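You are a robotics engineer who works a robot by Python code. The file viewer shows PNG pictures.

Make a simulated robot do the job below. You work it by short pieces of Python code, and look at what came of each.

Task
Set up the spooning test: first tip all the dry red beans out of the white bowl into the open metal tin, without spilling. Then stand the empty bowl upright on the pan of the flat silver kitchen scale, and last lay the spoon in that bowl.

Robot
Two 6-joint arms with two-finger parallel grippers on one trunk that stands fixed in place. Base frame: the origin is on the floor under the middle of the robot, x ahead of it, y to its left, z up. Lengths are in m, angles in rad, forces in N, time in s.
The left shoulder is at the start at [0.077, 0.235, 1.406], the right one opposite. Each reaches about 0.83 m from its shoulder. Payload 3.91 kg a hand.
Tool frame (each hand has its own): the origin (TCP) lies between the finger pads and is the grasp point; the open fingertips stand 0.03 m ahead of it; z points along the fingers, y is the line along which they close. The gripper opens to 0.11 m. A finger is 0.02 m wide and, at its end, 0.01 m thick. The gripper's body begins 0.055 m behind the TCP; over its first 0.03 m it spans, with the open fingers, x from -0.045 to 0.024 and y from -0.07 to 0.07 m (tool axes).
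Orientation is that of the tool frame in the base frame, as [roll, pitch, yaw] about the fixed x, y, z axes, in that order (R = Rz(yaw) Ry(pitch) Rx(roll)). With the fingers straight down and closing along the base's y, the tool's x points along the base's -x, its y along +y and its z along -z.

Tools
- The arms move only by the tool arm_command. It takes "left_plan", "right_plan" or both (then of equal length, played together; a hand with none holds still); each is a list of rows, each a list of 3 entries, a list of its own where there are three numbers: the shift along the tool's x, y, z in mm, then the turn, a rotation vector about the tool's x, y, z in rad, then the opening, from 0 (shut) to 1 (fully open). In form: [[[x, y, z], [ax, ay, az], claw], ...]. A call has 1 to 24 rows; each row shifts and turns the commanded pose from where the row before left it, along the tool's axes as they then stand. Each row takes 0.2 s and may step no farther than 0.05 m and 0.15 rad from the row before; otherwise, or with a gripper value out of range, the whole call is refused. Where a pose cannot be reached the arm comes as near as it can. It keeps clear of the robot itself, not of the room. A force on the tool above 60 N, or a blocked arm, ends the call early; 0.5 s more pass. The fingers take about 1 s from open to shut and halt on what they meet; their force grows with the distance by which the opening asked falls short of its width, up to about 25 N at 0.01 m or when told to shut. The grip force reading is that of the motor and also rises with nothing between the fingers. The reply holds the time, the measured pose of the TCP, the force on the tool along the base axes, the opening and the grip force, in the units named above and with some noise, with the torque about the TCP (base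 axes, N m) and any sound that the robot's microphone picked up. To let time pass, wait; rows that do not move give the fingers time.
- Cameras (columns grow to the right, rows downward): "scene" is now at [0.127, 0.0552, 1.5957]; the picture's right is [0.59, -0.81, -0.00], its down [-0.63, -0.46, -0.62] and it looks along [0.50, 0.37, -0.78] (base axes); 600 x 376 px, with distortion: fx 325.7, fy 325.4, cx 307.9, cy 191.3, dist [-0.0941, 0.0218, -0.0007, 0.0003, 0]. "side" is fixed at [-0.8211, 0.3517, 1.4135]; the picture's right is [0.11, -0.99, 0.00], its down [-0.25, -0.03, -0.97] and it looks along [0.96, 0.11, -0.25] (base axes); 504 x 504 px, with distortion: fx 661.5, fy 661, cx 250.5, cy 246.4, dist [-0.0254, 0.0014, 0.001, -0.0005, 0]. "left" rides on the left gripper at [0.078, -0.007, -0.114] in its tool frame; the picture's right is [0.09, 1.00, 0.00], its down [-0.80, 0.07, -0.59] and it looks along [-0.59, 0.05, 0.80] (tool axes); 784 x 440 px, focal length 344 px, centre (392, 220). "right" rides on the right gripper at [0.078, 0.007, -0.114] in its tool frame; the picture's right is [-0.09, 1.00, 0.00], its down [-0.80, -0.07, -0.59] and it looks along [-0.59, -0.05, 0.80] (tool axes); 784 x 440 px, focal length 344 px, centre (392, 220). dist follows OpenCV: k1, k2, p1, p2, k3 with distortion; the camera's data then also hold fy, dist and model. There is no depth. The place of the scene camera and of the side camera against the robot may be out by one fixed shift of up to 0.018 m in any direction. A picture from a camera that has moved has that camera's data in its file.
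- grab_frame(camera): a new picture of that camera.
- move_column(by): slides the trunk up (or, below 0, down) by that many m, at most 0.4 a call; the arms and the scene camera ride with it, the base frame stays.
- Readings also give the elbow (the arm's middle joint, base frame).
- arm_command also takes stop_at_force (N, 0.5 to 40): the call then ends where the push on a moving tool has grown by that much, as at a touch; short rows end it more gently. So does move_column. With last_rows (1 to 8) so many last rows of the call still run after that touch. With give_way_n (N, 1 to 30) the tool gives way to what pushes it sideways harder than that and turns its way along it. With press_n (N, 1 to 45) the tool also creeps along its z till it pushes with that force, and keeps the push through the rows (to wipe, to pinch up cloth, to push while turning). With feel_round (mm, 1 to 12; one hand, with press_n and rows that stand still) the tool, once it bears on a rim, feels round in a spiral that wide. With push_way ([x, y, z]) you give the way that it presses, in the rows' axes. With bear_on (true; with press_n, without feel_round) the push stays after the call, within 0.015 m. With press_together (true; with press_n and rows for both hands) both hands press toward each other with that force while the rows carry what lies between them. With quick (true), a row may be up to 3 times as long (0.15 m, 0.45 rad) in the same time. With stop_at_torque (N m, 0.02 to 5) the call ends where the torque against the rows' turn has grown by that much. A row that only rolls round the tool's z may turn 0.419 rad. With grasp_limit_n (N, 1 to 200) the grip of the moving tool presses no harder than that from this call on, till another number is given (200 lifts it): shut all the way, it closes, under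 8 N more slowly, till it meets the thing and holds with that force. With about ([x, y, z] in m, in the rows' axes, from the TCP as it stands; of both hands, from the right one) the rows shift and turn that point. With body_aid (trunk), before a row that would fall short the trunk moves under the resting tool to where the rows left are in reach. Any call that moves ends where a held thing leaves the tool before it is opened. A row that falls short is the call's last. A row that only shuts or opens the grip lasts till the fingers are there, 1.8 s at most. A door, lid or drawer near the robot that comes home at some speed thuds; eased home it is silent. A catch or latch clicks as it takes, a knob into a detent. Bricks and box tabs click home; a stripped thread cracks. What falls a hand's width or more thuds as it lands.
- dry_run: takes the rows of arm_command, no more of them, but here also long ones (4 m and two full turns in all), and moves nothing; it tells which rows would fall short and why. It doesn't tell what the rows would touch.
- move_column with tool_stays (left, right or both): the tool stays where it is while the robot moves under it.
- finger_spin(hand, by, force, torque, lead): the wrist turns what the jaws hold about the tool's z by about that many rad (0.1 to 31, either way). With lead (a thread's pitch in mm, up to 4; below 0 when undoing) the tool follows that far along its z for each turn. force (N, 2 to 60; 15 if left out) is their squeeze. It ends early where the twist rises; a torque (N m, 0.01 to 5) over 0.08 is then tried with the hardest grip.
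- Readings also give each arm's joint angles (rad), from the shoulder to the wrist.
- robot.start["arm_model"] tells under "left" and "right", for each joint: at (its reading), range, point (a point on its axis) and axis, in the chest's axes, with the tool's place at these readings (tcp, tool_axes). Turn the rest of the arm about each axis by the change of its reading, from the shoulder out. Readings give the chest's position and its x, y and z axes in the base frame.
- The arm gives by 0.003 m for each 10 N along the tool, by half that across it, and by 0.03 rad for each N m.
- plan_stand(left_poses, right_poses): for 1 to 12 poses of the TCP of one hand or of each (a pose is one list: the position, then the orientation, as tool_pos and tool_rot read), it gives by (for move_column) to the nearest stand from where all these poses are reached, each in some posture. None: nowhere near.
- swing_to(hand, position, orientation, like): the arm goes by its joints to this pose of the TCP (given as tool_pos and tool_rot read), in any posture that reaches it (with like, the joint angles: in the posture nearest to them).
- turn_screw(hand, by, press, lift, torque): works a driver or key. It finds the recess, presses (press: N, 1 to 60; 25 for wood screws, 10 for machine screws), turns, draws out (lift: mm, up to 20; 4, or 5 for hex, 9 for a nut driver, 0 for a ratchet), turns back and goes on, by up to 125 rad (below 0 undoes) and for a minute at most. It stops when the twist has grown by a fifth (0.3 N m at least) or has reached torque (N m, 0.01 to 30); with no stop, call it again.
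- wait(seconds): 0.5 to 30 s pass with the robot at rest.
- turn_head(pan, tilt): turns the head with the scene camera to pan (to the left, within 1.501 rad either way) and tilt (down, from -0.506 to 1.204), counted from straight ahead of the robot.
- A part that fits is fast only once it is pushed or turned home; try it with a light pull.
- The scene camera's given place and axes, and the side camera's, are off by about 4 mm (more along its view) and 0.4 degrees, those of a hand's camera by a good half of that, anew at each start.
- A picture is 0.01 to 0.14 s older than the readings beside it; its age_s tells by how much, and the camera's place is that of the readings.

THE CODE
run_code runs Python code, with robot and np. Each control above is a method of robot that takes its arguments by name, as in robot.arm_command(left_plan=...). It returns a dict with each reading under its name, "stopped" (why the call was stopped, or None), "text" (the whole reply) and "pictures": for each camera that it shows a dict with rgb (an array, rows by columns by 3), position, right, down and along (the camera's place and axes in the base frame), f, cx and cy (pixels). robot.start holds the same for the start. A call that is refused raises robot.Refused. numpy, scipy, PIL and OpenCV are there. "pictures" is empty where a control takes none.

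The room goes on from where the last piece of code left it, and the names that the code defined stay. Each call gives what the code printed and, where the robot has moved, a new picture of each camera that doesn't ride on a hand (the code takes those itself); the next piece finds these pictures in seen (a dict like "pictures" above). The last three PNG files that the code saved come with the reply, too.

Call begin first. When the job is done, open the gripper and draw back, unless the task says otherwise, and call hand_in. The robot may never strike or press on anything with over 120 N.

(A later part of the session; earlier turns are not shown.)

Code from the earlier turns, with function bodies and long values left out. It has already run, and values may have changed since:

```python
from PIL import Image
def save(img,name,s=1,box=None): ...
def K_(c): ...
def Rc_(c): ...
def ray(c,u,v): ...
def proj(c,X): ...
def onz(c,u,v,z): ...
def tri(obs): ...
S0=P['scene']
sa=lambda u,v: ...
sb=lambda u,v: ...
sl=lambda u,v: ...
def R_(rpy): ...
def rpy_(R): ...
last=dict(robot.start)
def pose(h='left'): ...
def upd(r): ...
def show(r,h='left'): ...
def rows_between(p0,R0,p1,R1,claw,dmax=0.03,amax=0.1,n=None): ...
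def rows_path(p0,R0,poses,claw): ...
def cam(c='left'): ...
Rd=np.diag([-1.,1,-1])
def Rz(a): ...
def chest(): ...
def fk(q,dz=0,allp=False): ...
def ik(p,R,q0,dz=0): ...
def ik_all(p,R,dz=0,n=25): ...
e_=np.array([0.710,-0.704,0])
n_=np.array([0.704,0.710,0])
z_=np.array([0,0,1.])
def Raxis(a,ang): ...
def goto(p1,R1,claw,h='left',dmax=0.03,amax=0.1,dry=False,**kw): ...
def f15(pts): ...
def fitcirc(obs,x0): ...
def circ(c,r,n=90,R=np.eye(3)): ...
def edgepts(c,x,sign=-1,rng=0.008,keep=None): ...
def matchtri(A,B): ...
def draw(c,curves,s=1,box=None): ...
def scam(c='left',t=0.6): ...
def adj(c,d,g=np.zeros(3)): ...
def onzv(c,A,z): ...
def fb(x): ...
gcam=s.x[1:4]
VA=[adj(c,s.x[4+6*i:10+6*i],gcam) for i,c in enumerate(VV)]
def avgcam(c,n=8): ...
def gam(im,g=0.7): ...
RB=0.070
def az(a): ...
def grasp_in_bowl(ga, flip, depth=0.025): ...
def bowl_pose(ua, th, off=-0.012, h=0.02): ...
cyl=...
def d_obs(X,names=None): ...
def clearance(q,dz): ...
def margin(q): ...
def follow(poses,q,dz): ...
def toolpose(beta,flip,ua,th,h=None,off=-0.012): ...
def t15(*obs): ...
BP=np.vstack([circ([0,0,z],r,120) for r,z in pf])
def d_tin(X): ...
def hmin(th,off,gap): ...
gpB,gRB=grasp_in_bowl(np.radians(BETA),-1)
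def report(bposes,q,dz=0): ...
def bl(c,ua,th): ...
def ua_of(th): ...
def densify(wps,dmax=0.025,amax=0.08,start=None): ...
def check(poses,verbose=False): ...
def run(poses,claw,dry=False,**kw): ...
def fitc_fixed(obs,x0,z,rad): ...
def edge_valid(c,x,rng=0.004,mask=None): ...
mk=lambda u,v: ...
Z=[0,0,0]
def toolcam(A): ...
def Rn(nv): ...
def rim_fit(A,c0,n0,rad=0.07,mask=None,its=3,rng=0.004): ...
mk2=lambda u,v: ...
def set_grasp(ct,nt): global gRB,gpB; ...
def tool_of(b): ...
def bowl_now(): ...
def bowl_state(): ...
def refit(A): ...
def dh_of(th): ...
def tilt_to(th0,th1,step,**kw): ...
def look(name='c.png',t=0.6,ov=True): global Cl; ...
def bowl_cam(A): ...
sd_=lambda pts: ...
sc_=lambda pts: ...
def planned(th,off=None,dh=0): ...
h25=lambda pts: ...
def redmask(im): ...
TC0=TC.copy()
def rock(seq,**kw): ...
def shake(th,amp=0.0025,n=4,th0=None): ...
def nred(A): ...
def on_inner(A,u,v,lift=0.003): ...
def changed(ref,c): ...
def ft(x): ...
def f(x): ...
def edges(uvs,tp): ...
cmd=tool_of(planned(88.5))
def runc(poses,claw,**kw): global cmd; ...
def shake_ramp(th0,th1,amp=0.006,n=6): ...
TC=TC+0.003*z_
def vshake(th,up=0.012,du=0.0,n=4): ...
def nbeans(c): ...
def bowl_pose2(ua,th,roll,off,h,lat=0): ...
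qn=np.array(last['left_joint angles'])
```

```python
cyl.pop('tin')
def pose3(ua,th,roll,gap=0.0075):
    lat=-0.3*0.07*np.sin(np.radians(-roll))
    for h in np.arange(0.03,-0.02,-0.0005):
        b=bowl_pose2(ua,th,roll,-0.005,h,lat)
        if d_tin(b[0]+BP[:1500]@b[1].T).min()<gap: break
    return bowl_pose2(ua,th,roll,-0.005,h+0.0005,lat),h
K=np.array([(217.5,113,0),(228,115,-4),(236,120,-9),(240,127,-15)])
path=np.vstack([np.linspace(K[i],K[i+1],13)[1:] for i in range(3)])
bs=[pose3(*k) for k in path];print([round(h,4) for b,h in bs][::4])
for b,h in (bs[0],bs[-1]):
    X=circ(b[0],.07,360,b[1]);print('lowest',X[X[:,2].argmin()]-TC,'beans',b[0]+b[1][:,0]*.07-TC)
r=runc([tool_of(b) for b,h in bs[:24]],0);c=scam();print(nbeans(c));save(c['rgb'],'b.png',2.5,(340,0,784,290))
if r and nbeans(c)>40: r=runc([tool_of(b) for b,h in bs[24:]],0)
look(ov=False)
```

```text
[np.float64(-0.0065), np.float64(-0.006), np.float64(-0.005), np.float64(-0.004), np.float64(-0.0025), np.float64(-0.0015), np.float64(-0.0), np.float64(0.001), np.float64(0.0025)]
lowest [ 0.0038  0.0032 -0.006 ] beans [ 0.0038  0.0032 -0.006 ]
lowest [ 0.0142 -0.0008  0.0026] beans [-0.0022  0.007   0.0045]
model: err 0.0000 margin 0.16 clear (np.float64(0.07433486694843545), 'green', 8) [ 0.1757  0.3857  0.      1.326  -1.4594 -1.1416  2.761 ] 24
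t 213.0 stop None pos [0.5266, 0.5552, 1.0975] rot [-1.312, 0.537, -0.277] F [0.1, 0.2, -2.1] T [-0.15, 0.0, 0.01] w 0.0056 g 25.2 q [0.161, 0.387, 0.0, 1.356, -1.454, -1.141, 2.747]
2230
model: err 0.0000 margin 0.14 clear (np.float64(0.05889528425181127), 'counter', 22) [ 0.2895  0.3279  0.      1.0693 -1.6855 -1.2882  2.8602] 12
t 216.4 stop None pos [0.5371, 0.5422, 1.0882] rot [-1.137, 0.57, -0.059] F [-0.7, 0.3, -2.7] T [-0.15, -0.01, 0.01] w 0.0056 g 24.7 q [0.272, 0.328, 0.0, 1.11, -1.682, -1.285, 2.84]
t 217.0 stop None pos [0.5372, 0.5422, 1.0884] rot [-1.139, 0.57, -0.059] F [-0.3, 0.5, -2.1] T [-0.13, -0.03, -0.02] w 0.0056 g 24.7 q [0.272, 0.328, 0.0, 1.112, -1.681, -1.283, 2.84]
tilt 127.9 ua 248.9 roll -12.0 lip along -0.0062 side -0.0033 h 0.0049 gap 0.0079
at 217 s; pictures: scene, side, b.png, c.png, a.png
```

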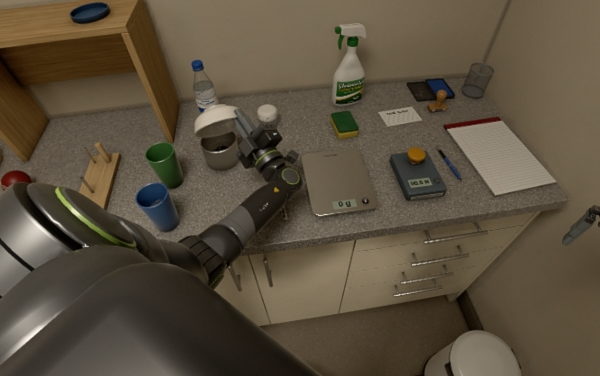

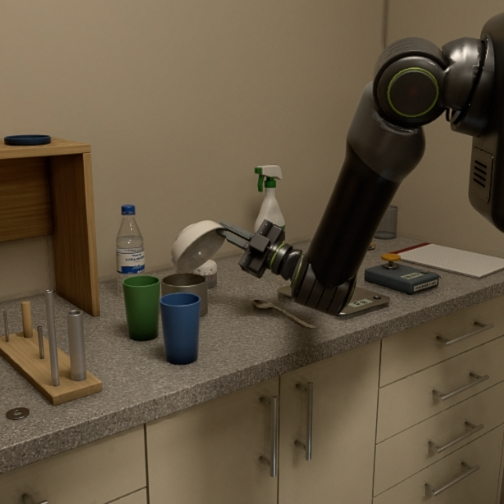

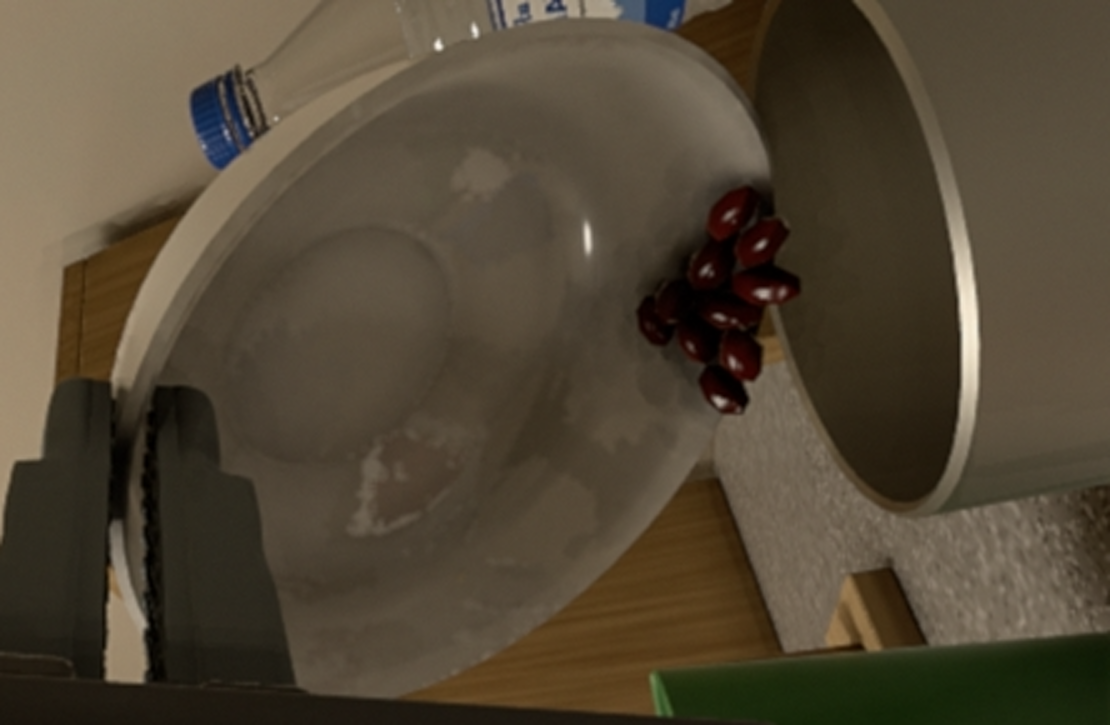

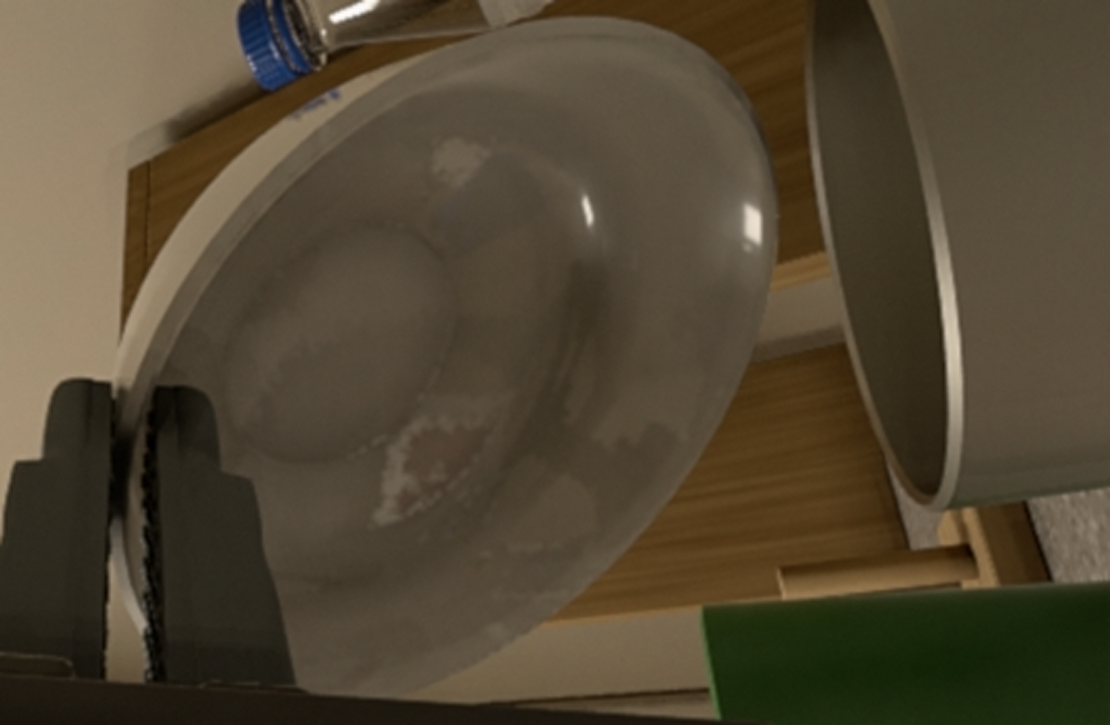

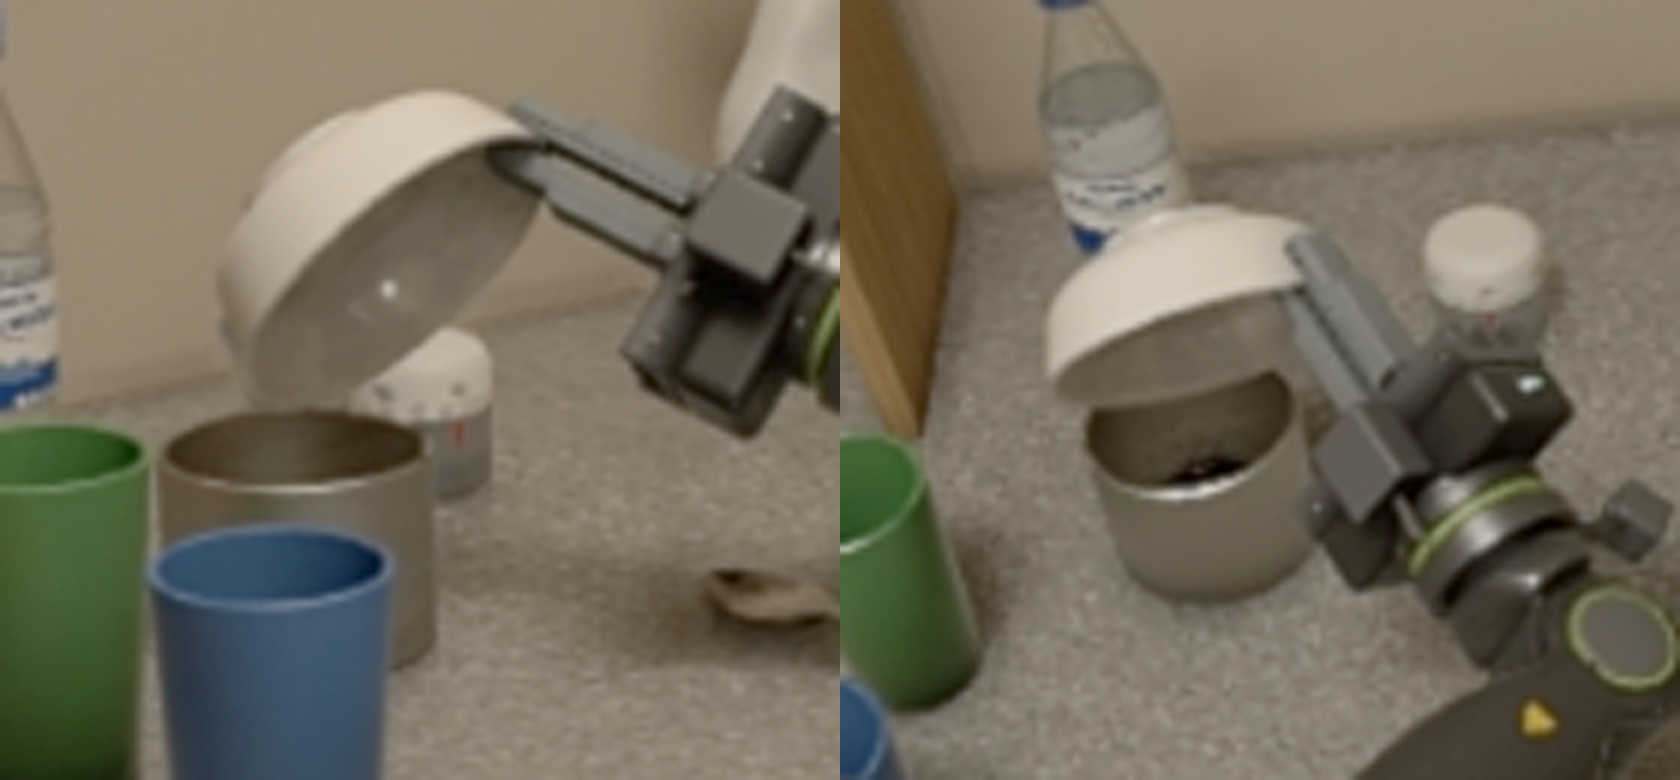

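```python
Sx=seen['scene']
for uv in [(303,153),(358,148),(377,208),(316,216),(366,201)]:
    X=onz(S0,*uv,0.933);print(X,round(X@e_,4),round(X@n_,4))
SCc=0.227*e_+0.692*n_;print(SCc)
ZS=0.936
def lipb(ua,th,roll,h,off=-0.005): return bowl_pose2(ua,th,roll,off,h)
L=[('r0',lipb(238,124,-12,0.02)),('r1',lipb(228,112,-5,0.025)),('r2',lipb(216,95,0,0.03)),('r3',lipb(205,70,0,0.04,0.0)),('r4',lipb(180,48,0,0.05,0.01)),
   ('r5',bl([.555,.575,1.08],140,25)),('r6',bl([.59,.46,1.06],100,10)),('r7',bl([SCc[0],SCc[1],1.02],65,0))]
report(L+[('place',bl([SCc[0],SCc[1],ZS+.05],65,0))],np.array(last['left_joint angles']))
poses=densify([tool_of(b) for _,b in L],dmax=0.015,amax=0.06,start=cmd)
bb=[((p-(R@gRB.T)@gpB),(R@gRB.T)) for p,R in poses]
print(len(poses),min(d_tin(b[0]+BP@b[1].T).min() for b in bb),min(min(v.min() for v in d_obs(b[0]+BP[::5]@b[1].T).values()) for b in bb),check(poses))
```

```text
[0.6601 0.4594 0.933 ] 0.1452 0.7909
[0.7712 0.3419 0.933 ] 0.3069 0.7857
[0.6126 0.1934 0.933 ] 0.2988 0.5686
[0.5032 0.3037 0.933 ] 0.1435 0.5698
[0.6156 0.2269 0.933 ] 0.2774 0.5944
[0.6483 0.3315 0.    ]
r0 [ 0.2294  0.3598  0.      1.2592 -1.5634 -1.2077  2.7588] err 0.0000 marg 0.24 arm 0.092 counter bowl 0.063 green tin 0.024
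r1 [ 0.0726  0.5348  0.      1.6054 -1.0612 -1.0303  2.5597] err 0.0000 marg 0.44 arm 0.114 green bowl 0.060 green tin 0.033
r2 [ 0.0177  0.845   0.      1.726  -0.3384 -0.9472  2.3462] err 0.0000 marg 0.66 arm 0.110 green bowl 0.071 green tin 0.040
r3 [ 0.2211  1.0097  0.      1.5245  0.4437 -1.0299  1.7566] err 0.0000 marg 0.98 arm 0.122 bottle bowl 0.070 bottle tin 0.044
r4 [ 0.4749  0.9748  0.      1.2125  0.8542 -1.2871  0.9838] err 0.0000 marg 0.72 arm 0.129 bottle bowl 0.067 bottle tin 0.042
r5 [ 0.5675  0.8087  0.      1.2442  0.7348 -1.7118  0.338 ] err 0.0000 marg 0.30 arm 0.150 blue bowl 0.105 counter tin 0.032
r6 [ 0.5392  0.4847  0.      1.4808  0.3163 -1.9154 -0.2486] err 0.0000 marg 0.09 arm 0.141 counter bowl 0.088 counter tin 0.087
r7 [ 0.4978  0.152   0.      1.4826 -0.0813 -1.7247 -0.8521] err 0.0000 marg 0.28 arm 0.090 counter bowl 0.053 counter tin 0.210
place [ 0.4718  0.1368  0.      1.4054 -0.0959 -1.622  -0.8437] err 0.0000 marg 0.39 arm 0.056 counter bowl 0.019 counter tin 0.208
71 0.015250206734282339 0.05300932056574037 ([np.float64(1.9935183851661504e-08), np.float64(0.0917135958073001), (np.float64(0.07533847839833767), 'counter', 22)], array([ 0.4978,  0.152 ,  0.    ,  1.4826, -0.0813, -1.7247, -0.8521]))
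at 217 s; pictures: none, as the robot has not moved
```

```python
r=runc(poses,0)
Cl=adj(scam(),np.zeros(6),gcam);show(last);print(bowl_now(),bowl_cam(Cl))
cH,nH=bowl_cam(Cl)
Image.fromarray(draw(Cl,[circ(cH,.07,R=Rn(nH))],1.5)).save('c.png')
S=avgcam('scene',5);save(gam(S['rgb']),'a.png',4.5,(130,80,400,270))
```

```text
model: err 0.0000 margin 0.09 clear (np.float64(0.07533847839833767), 'counter', 22) [ 0.4978  0.152   0.      1.4826 -0.0813 -1.7247 -0.8521] 71
t 234.0 stop None pos [0.5934, 0.2897, 1.0273] rot [2.795, -0.019, 2.244] F [0.0, -1.1, -1.9] T [-0.04, 0.13, 0.0] w 0.0056 g 24.8 q [0.482, 0.148, 0.0, 1.525, -0.087, -1.742, -0.859]
t 234.6 stop None pos [0.5934, 0.2898, 1.0275] rot [2.793, -0.019, 2.246] F [0.4, -0.2, -1.6] T [-0.09, 0.12, -0.01] w 0.0056 g 25.4 q [0.482, 0.148, 0.0, 1.525, -0.087, -1.742, -0.859]
(array([0.6465, 0.3342, 1.0208]), array([[ 0.4239, -0.9056, -0.0032],
       [ 0.9057,  0.4239, -0.0016],
       [ 0.0028, -0.0022,  0.9999]])) (array([0.6459, 0.3324, 1.0189]), array([-0.0044, -0.0012,  1.    ]))
at 235 s; pictures: scene, side, c.png, a.png
```

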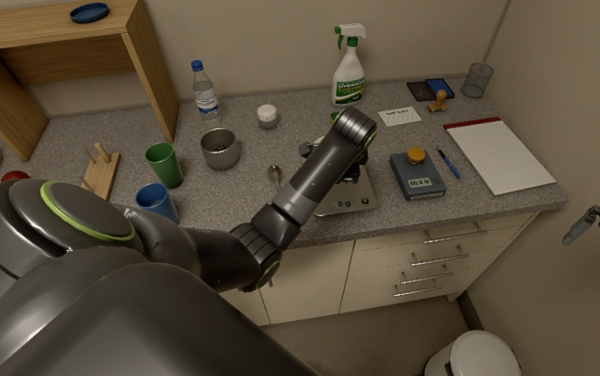

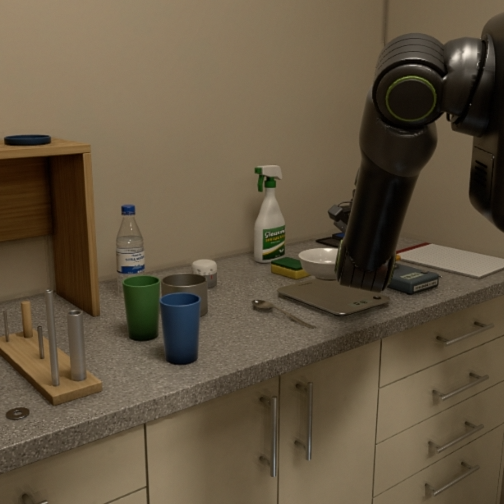

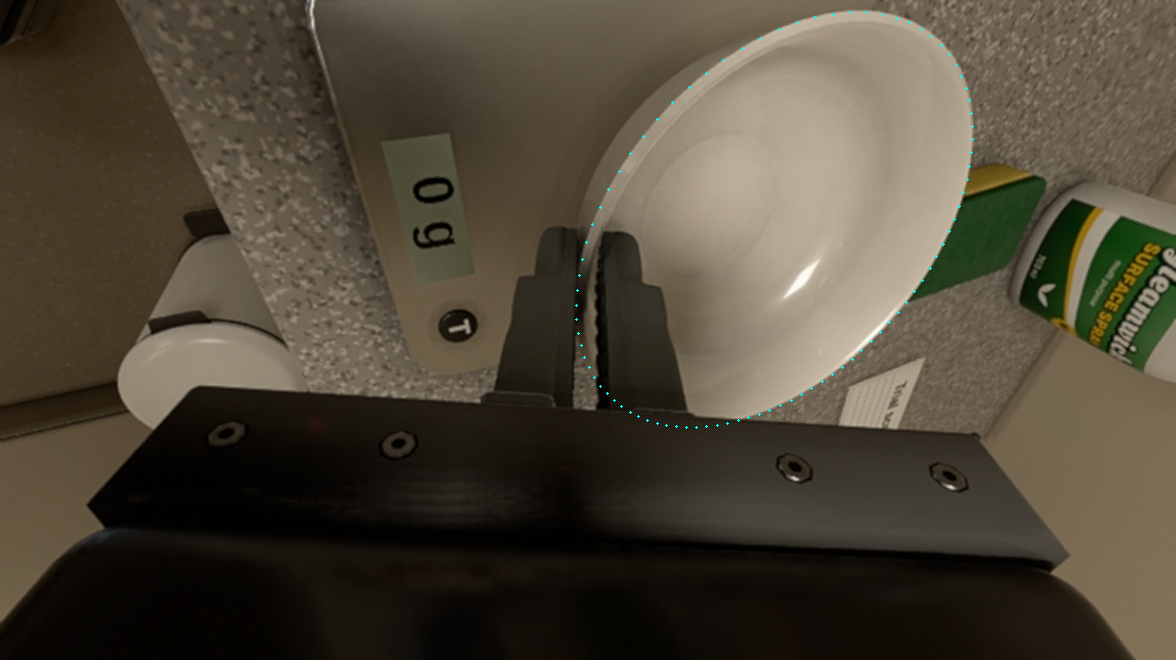

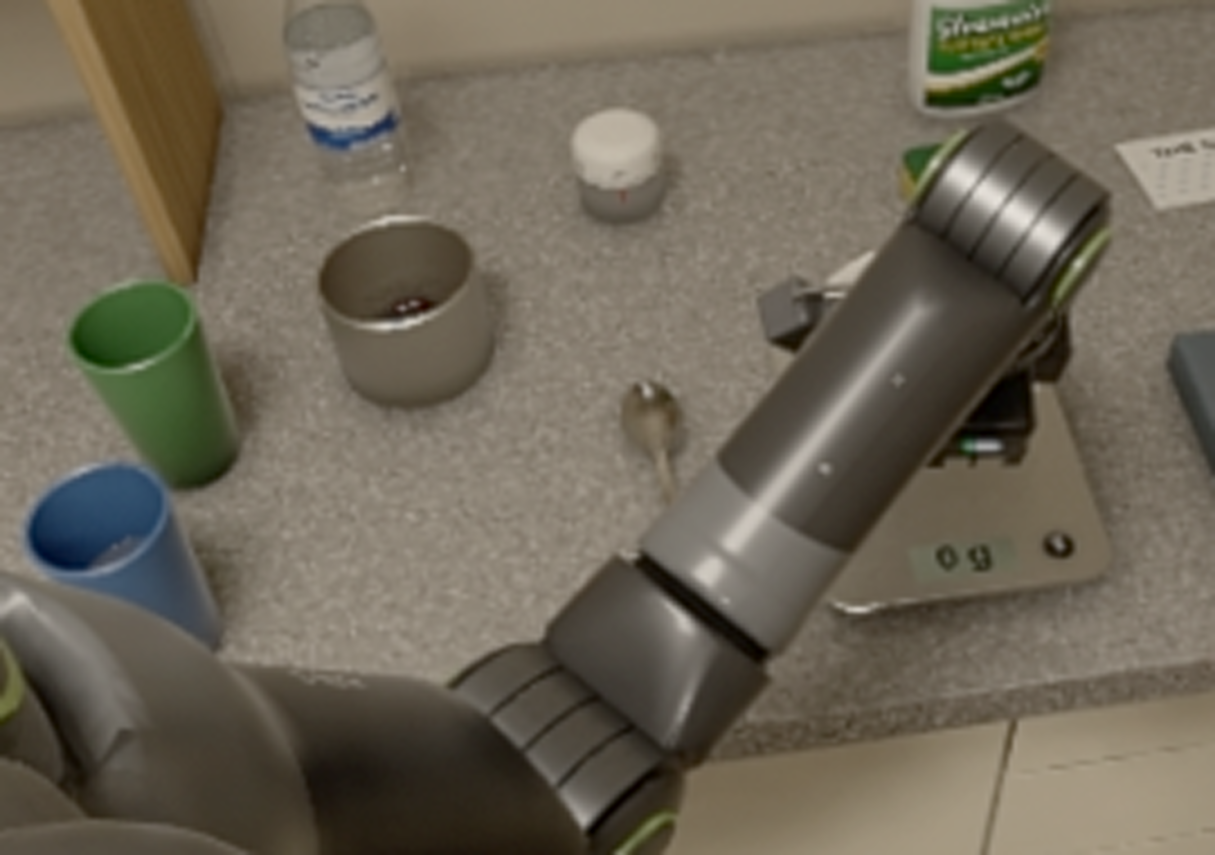

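```python
pc,Rc=cmd
r=runc(densify([(pc+[0.0015,0,-0.024],Rc)],dmax=0.006,start=cmd),0)
pc,Rc=cmd
r=runc(densify([(pc+[0,0,-0.016],Rc)],dmax=0.0008,start=cmd),0,stop_at_force=2)
print(r['stopped'])
Cl=adj(scam(t=1),np.zeros(6),gcam);show(last);print(last.get('left_mean force'),bowl_now()[0],bowl_cam(Cl))
save(Cl['rgb'],'c.png',1.5)
```

```text
model: err 0.0000 margin 0.30 clear (np.float64(0.06598855729026078), 'counter', 24) [ 0.4833  0.142   0.      1.4223 -0.09   -1.6498 -0.8456] 5
t 235.9 stop None pos [0.5947, 0.289, 1.0025] rot [2.794, -0.019, 2.244] F [-0.1, 0.8, -1.4] T [-0.09, 0.11, 0.02] w 0.0056 g 25.1 q [0.466, 0.138, 0.0, 1.461, -0.098, -1.665, -0.852]
model: err 0.0000 margin 0.36 clear (np.float64(0.04998855730241593), 'counter', 24) [ 0.473   0.1354  0.      1.3833 -0.0965 -1.6008 -0.8411] 21
t 240.3 stop stopped in row 19 (left hand): the force on the tool changed by as much as was asked; the commanded pose now lies on the row's line, as far along as the tool got pos [0.5947, 0.2884, 0.9901] rot [2.791, -0.018, 2.243] F [0.0, -0.2, -1.7] T [-0.1, 0.08, 0.0] w 0.0056 g 25.0 q [0.456, 0.131, 0.0, 1.438, -0.105, -1.628, -0.848]
stopped in row 19 (left hand): the force on the tool changed by as much as was asked; the commanded pose now lies on the row's line, as far along as the tool got
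t 241.3 stop None pos [0.5947, 0.2884, 0.9901] rot [2.791, -0.018, 2.243] F [-0.2, -0.2, -1.9] T [-0.09, 0.08, -0.03] w 0.0056 g 25.6 q [0.456, 0.131, 0.0, 1.438, -0.105, -1.628, -0.848]
[0.04, -0.32, -1.8] [0.6479 0.3326 0.9835] (array([0.6475, 0.3325, 0.983 ]), array([-0.0048, -0.0016,  1.    ]))
at 241 s; pictures: scene, side, c.png
```

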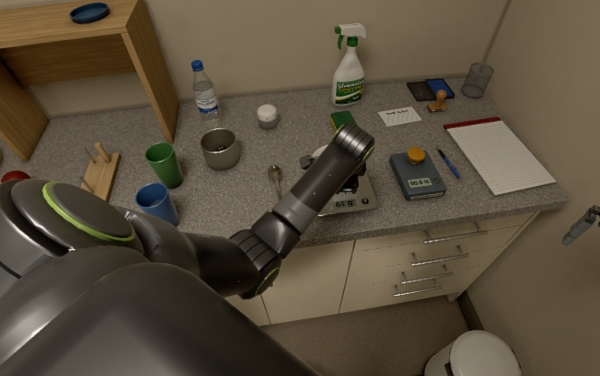

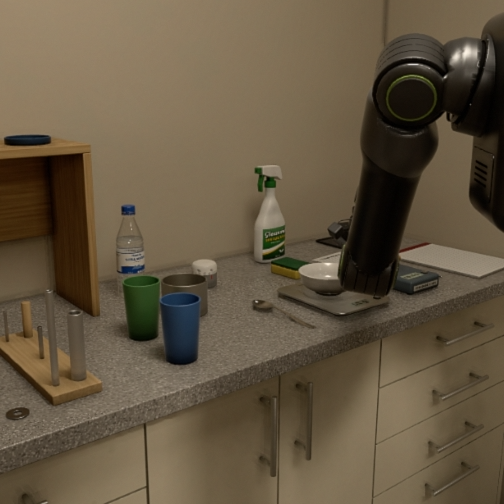

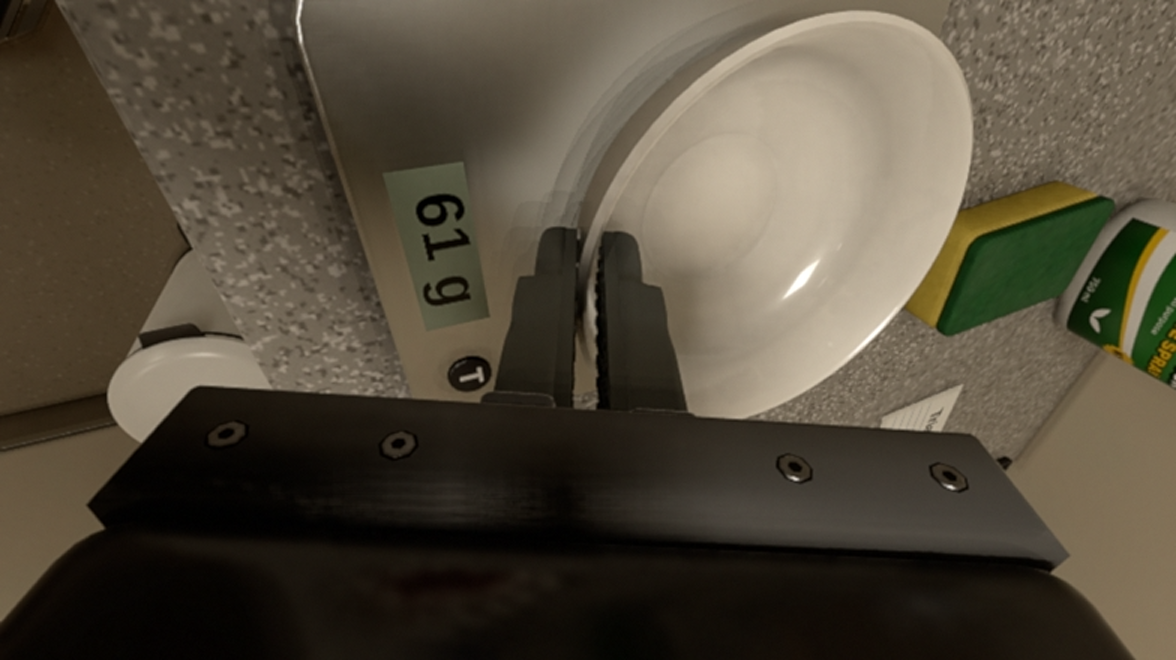

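```python
cmd=pose();pc,Rc=cmd
r=runc([(pc+[0,0,-0.0005],Rc)]*2,0)
r=upd(robot.arm_command(left_plan=[[Z,Z,0.12],[Z,Z,0.25]]));show(r)
c=scam();save(c['rgb'],'b.png',1.2)
pc,Rc=cmd
r=runc(densify([(pc-Rc[:,2]*0.055,Rc)],dmax=0.008,start=cmd),0.25)
Cl=adj(scam(),np.zeros(6),gcam);save(Cl['rgb'],'c.png',1.5)
```

```text
model: err 0.0000 margin 0.40 clear (np.float64(0.05260000000074984), 'counter', 24) [ 0.4649  0.1381  0.      1.4034 -0.0954 -1.6065 -0.8471] 2
t 241.7 stop None pos [0.5948, 0.2885, 0.99] rot [2.791, -0.018, 2.243] F [-0.1, -0.8, 0.1] T [-0.09, 0.01, -0.03] w 0.0056 g 25.0 q [0.456, 0.131, 0.0, 1.438, -0.105, -1.628, -0.848]
t 243.3 stop None pos [0.5937, 0.2876, 0.9904] rot [2.792, -0.017, 2.243] F [-0.1, -0.8, 0.8] T [-0.01, 0.0, 0.01] w 0.0276 g 0.1 q [0.454, 0.131, 0.0, 1.438, -0.105, -1.627, -0.848]
model: err 0.0000 margin 0.22 clear (np.float64(0.0599780080229111), 'counter', 24) [ 0.4746  0.125   0.      1.5787 -0.1105 -1.7909 -0.864 ] 7
t 245.7 stop None pos [0.5814, 0.2752, 1.0427] rot [2.79, -0.016, 2.242] F [0.5, -1.1, -0.9] T [0.01, -0.01, 0.0] w 0.0276 g 0.0 q [0.471, 0.113, 0.0, 1.604, -0.124, -1.81, -0.867]
at 246 s; pictures: scene, side, b.png, c.png
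```

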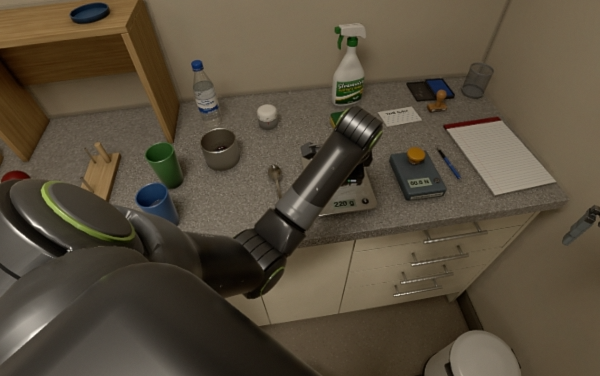

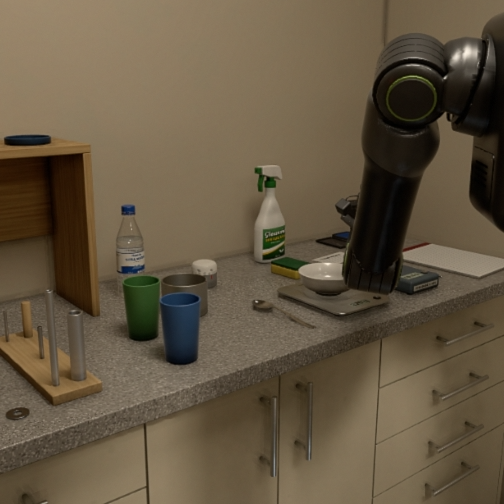

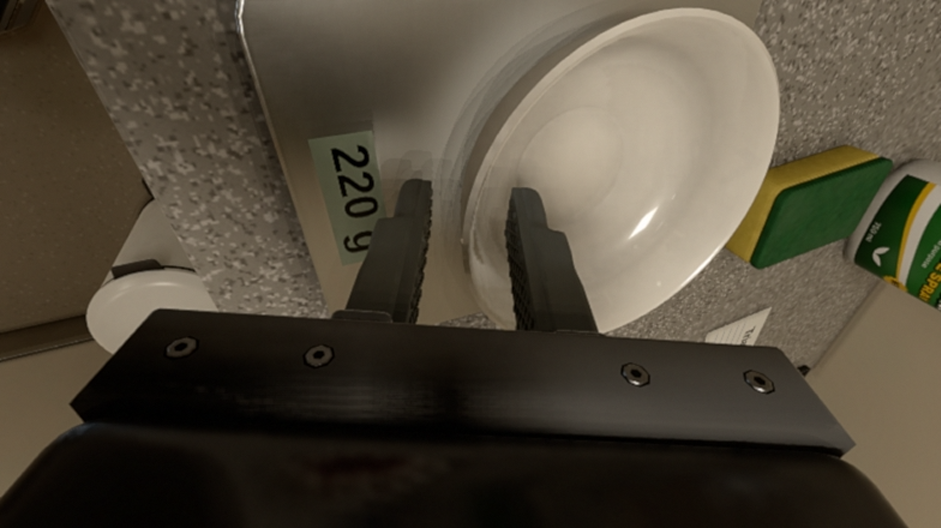

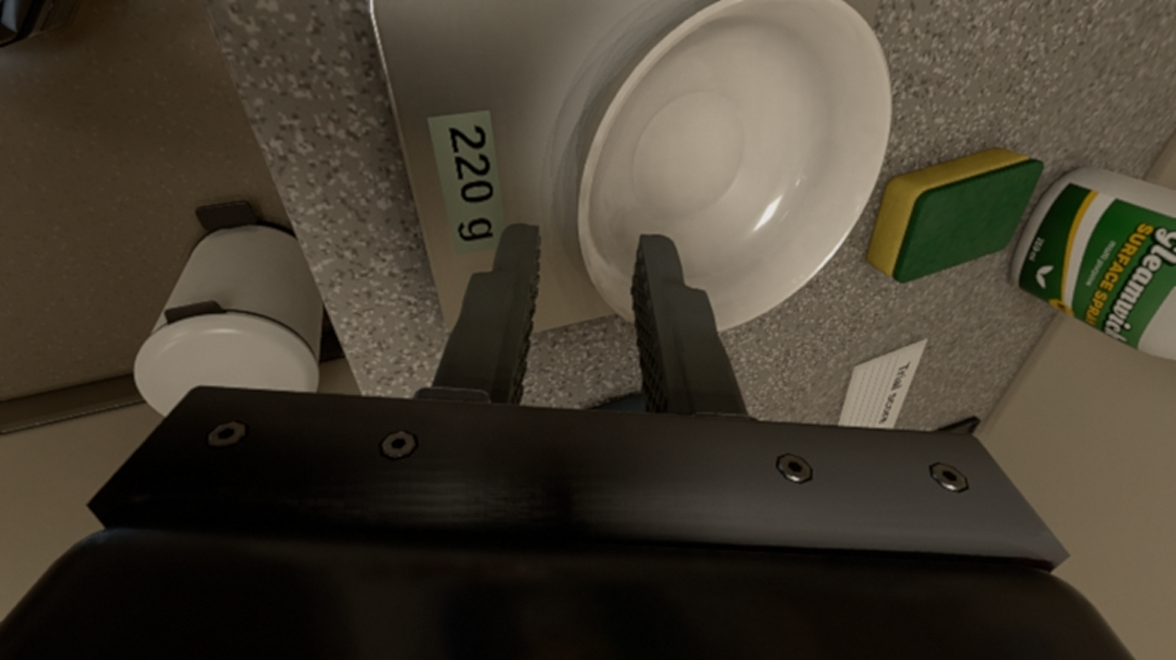

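```python
def Rtool(yaw,tilt): # camera looks toward azimuth yaw; tilt>0 swings fingers that way
    return Raxis(az(np.radians(yaw-90)),np.radians(tilt))@Rz(np.radians(yaw))@Rd
pc,Rc=cmd
W=[(pc+[-0.005,0.02,0.03],Rc),([.55,.42,1.09],Rtool(10,12)),([.52,.56,1.10],Rtool(45,3)),([.535,.64,1.085],Rtool(45,-8))]
ps=densify(W,start=cmd);print(check(ps))
r=runc(ps,1)
T1=adj(scam(),np.zeros(6),gcam);save(gam(T1['rgb'],.8),'b.png',1.6)
ps=densify([([.575,.635,1.095],Rtool(125,-3))],start=cmd);print(check(ps))
```

```text
([np.float64(0.001722102816009795), np.float64(0.08772174926561088), (np.float64(0.08385120213868927), 'bottle', 6)], array([ 1.0128,  0.8852,  0.    ,  0.1226,  0.5474, -1.5434,  0.0654]))
model: err 0.0017 margin 0.09 clear (np.float64(0.08385120213868927), 'bottle', 6) [ 1.0128  0.8852  0.      0.1226  0.5474 -1.5434  0.0654] 28
t 253.5 stop None pos [0.5374, 0.6407, 1.0847] rot [-3.139, -0.141, -2.357] F [1.1, -0.3, -0.1] T [0.01, -0.01, 0.02] w 0.1102 g 0.0 q [0.899, 0.894, 0.0, 0.344, 0.618, -1.648, 0.141]
([np.float64(0.0010424598167426652), np.float64(3.4620446249383763e-07), (np.float64(0.0458776196523726), 'bottle', 0)], array([ 1.1019,  0.8604,  0.    ,  0.0349,  0.5346, -1.3887,  1.4636]))
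at 254 s; pictures: scene, side, b.png
```

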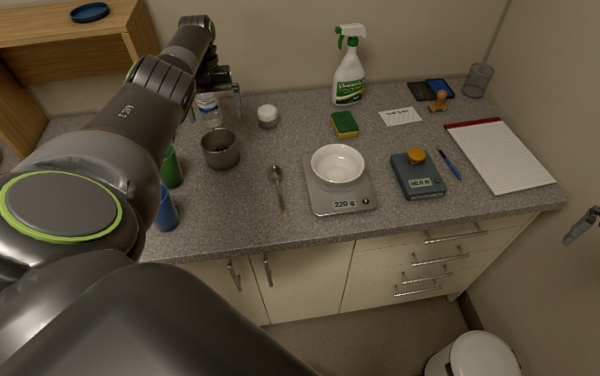

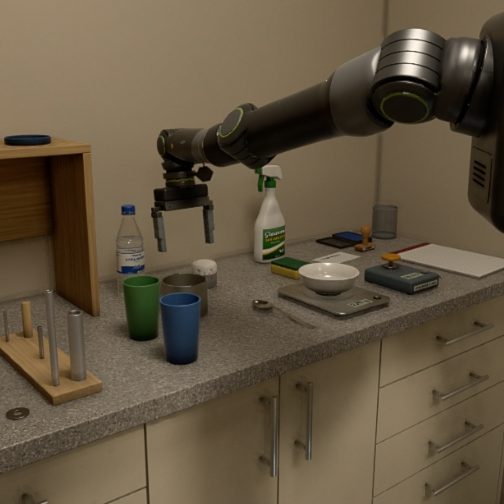

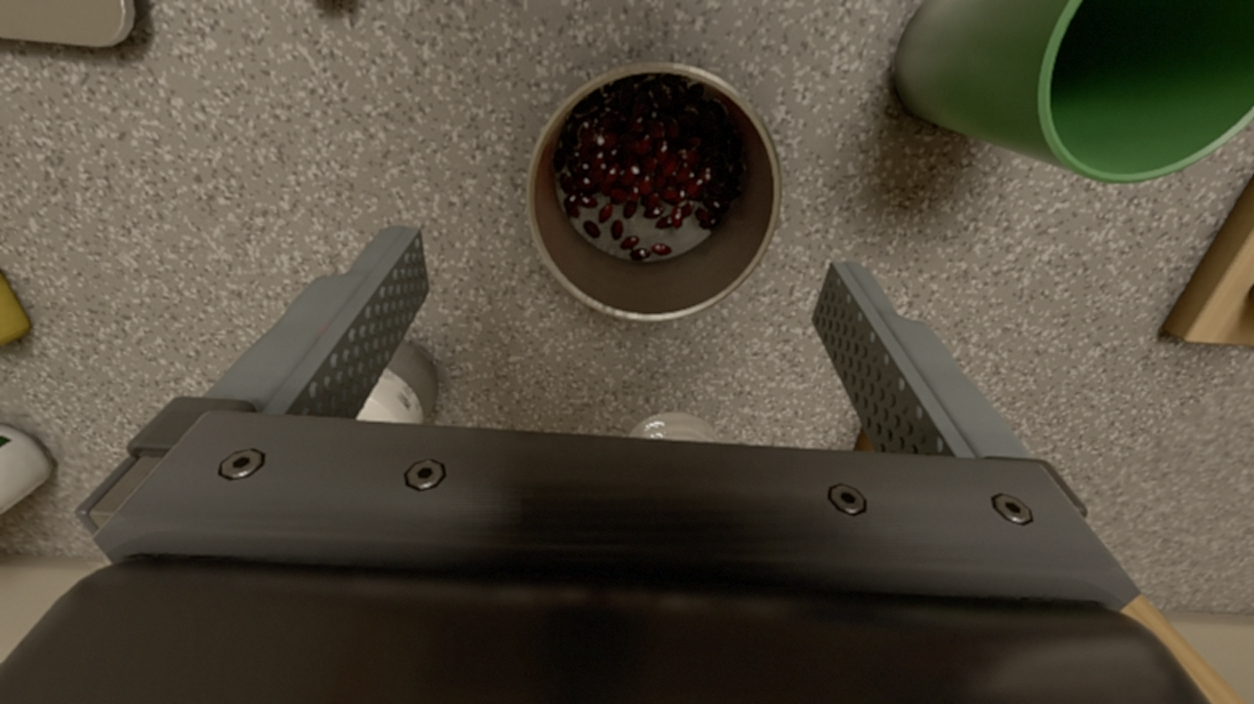

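```python
ps=densify([([.53,.60,1.09],Rtool(60,0)),([.57,.605,1.09],Rtool(125,3))],start=cmd);print(check(ps))
r=runc(ps,1)
T2=adj(scam(),np.zeros(6),gcam);save(gam(T2['rgb'],.8),'a.png',1.6)
ps=densify([([.53,.50,1.07],Rtool(70,3)),([.505,.41,1.03],Rtool(49,0))],start=cmd);print(check(ps))
r=runc(ps,0.4)
T3=adj(scam(),np.zeros(6),gcam);save(gam(T3['rgb'],.8),'c.png',1.6)
```

```text
([np.float64(8.827816808645903e-09), np.float64(0.2765977973749749), (np.float64(0.07990421442946802), 'bottle', 0)], array([ 0.7929,  0.8245,  0.    ,  0.6666,  0.5673, -1.6628,  1.7429]))
model: err 0.0000 margin 0.28 clear (np.float64(0.07990421442946802), 'bottle', 0) [ 0.7929  0.8245  0.      0.6666  0.5673 -1.6628  1.7429] 19
t 258.4 stop None pos [0.5704, 0.605, 1.091] rot [3.137, 0.05, -0.962] F [-0.1, -0.3, -1.0] T [0.05, 0.01, 0.01] w 0.1102 g 0.1 q [0.77, 0.833, 0.0, 0.723, 0.59, -1.693, 1.765]
([np.float64(3.437075880990691e-09), np.float64(0.11303181623875735), (np.float64(0.09072339859546542), 'bottle', 0)], array([ 0.3665,  0.585 ,  0.    ,  1.5348,  0.5956, -1.8941,  0.9287]))
model: err 0.0000 margin 0.11 clear (np.float64(0.09072339859546542), 'bottle', 0) [ 0.3665  0.585   0.      1.5348  0.5956 -1.8941  0.9287] 17
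t 262.8 stop None pos [0.5039, 0.4071, 1.0317] rot [-3.141, -0.001, -2.287] F [0.8, -0.3, 0.5] T [0.0, 0.02, 0.02] w 0.0446 g 0.1 q [0.36, 0.585, 0.0, 1.564, 0.599, -1.909, 0.944]
at 263 s; pictures: scene, side, a.png, c.png
```

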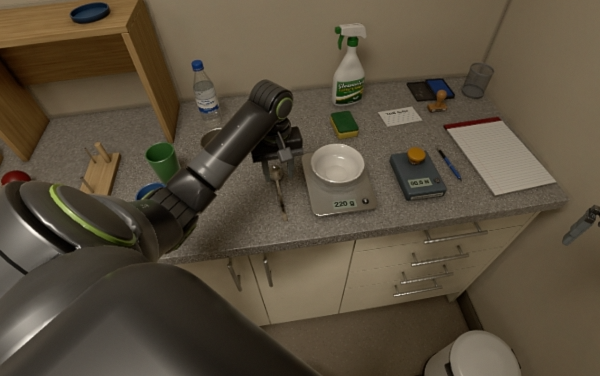

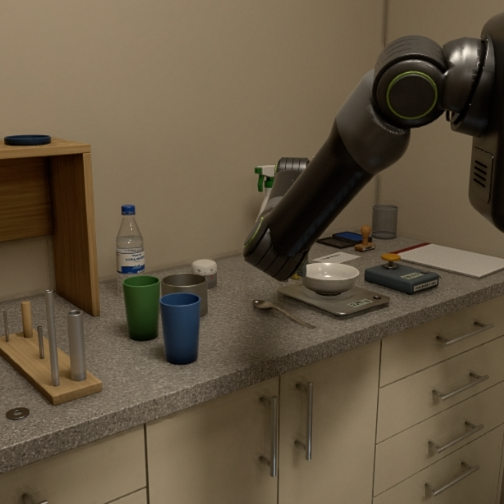

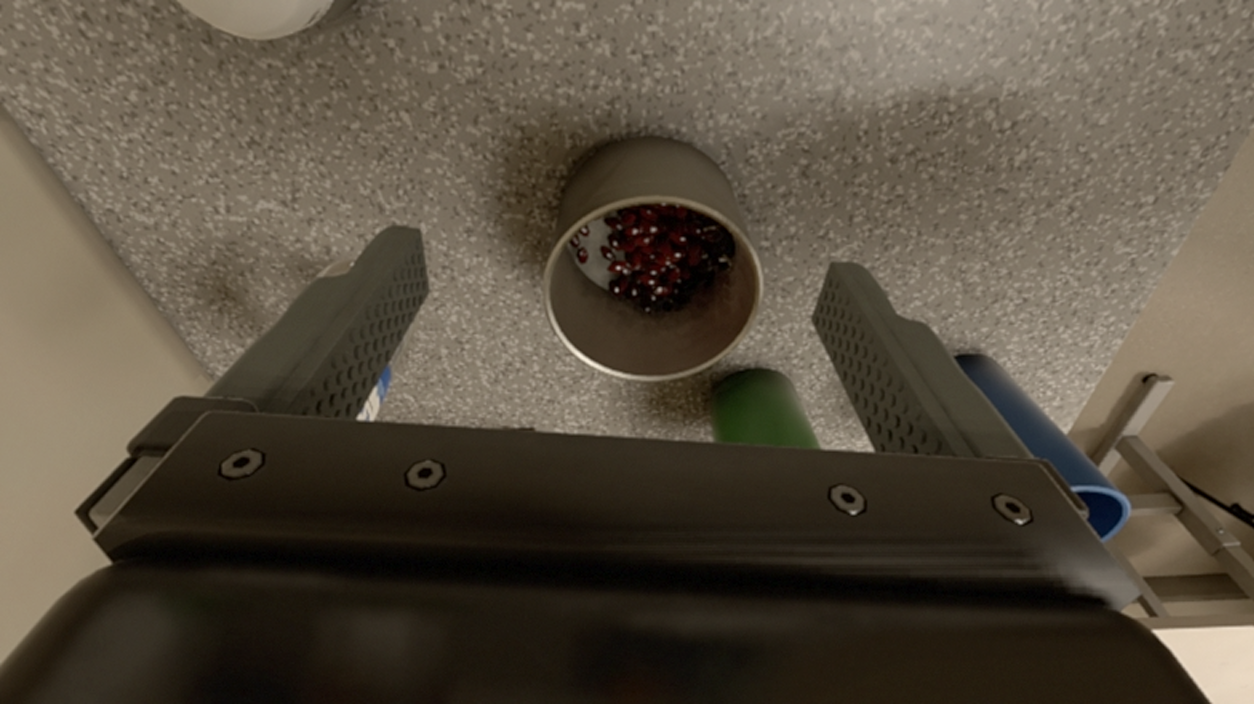

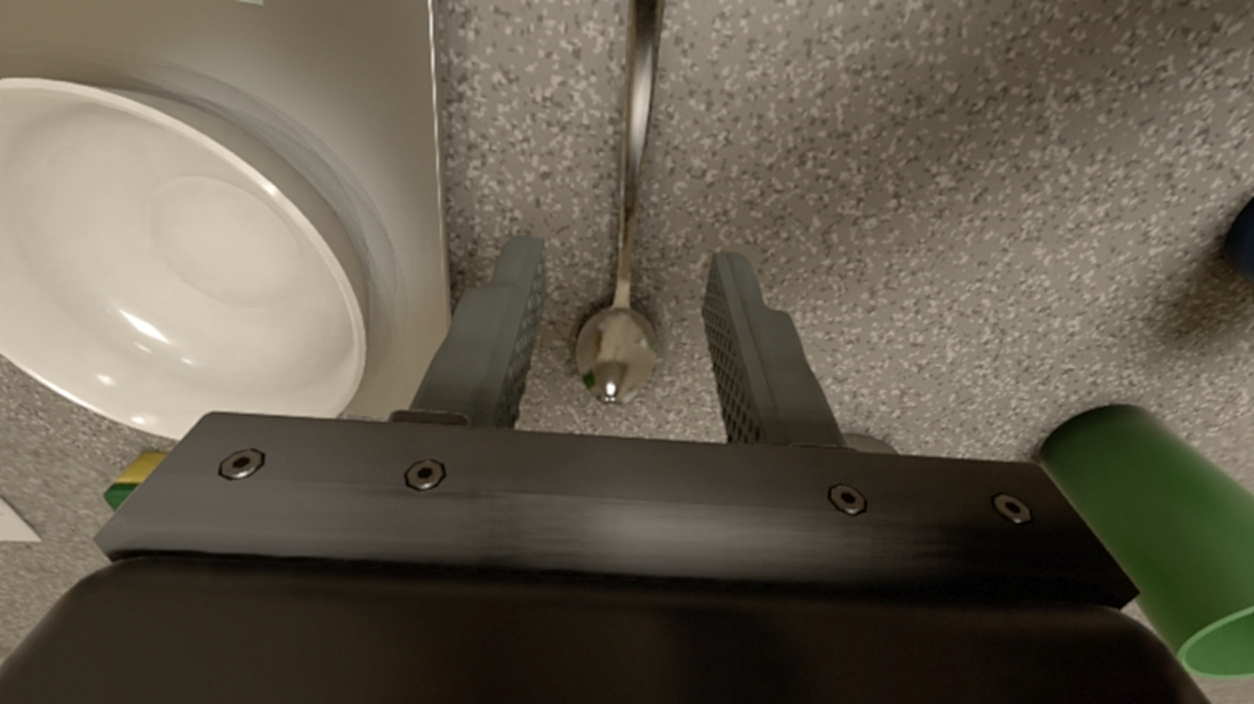

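```python
f16=lambda pts:[((u+.5)/1.6-.5,(v+.5)/1.6-.5) for u,v in pts]
for uv in f16([(647,5),(641,80),(635,150),(629,220),(623,290),(617,350),(611,403)]):
    print(np.round(uv),onz(T3,*uv,0.922),onz(T3,*uv,0.932))
xs=np.array([.648,.332,.983,.07])
for it in range(3):
    xs,sd=fitc_fixed([(T3,[p for p in edgepts(T3,xs,rng=0.003,keep=250)])],xs[:2],0.983,.07)
print('bowl',xs,sd)
save(gam(VA[4]['rgb']),'a.png',3,(130,0,430,270))
save(gam(VA[2]['rgb']),'b.png',3,(130,0,430,270))
D=avgcam('side',8);save(gam(D['rgb']),'c.png',12,(240,285,330,340))
```

```text
[404.   3.] [0.4646 0.3618 0.922 ] [0.4644 0.3611 0.932 ]
[400.  50.] [0.4798 0.3799 0.922 ] [0.4789 0.3784 0.932 ]
[397.  94.] [0.4963 0.3992 0.922 ] [0.4947 0.3968 0.932 ]
[393. 137.] [0.5155 0.4217 0.922 ] [0.513  0.4182 0.932 ]
[389. 181.] [0.5379 0.448  0.922 ] [0.5345 0.4434 0.932 ]
[385. 219.] [0.5609 0.4742 0.922 ] [0.5564 0.4684 0.932 ]
[382. 252.] [0.5848 0.5009 0.922 ] [0.5792 0.4939 0.932 ]
bowl [0.6509 0.3288 0.983  0.07  ] 0.0004182965585690325
at 263 s; pictures: a.png, b.png, c.png
```

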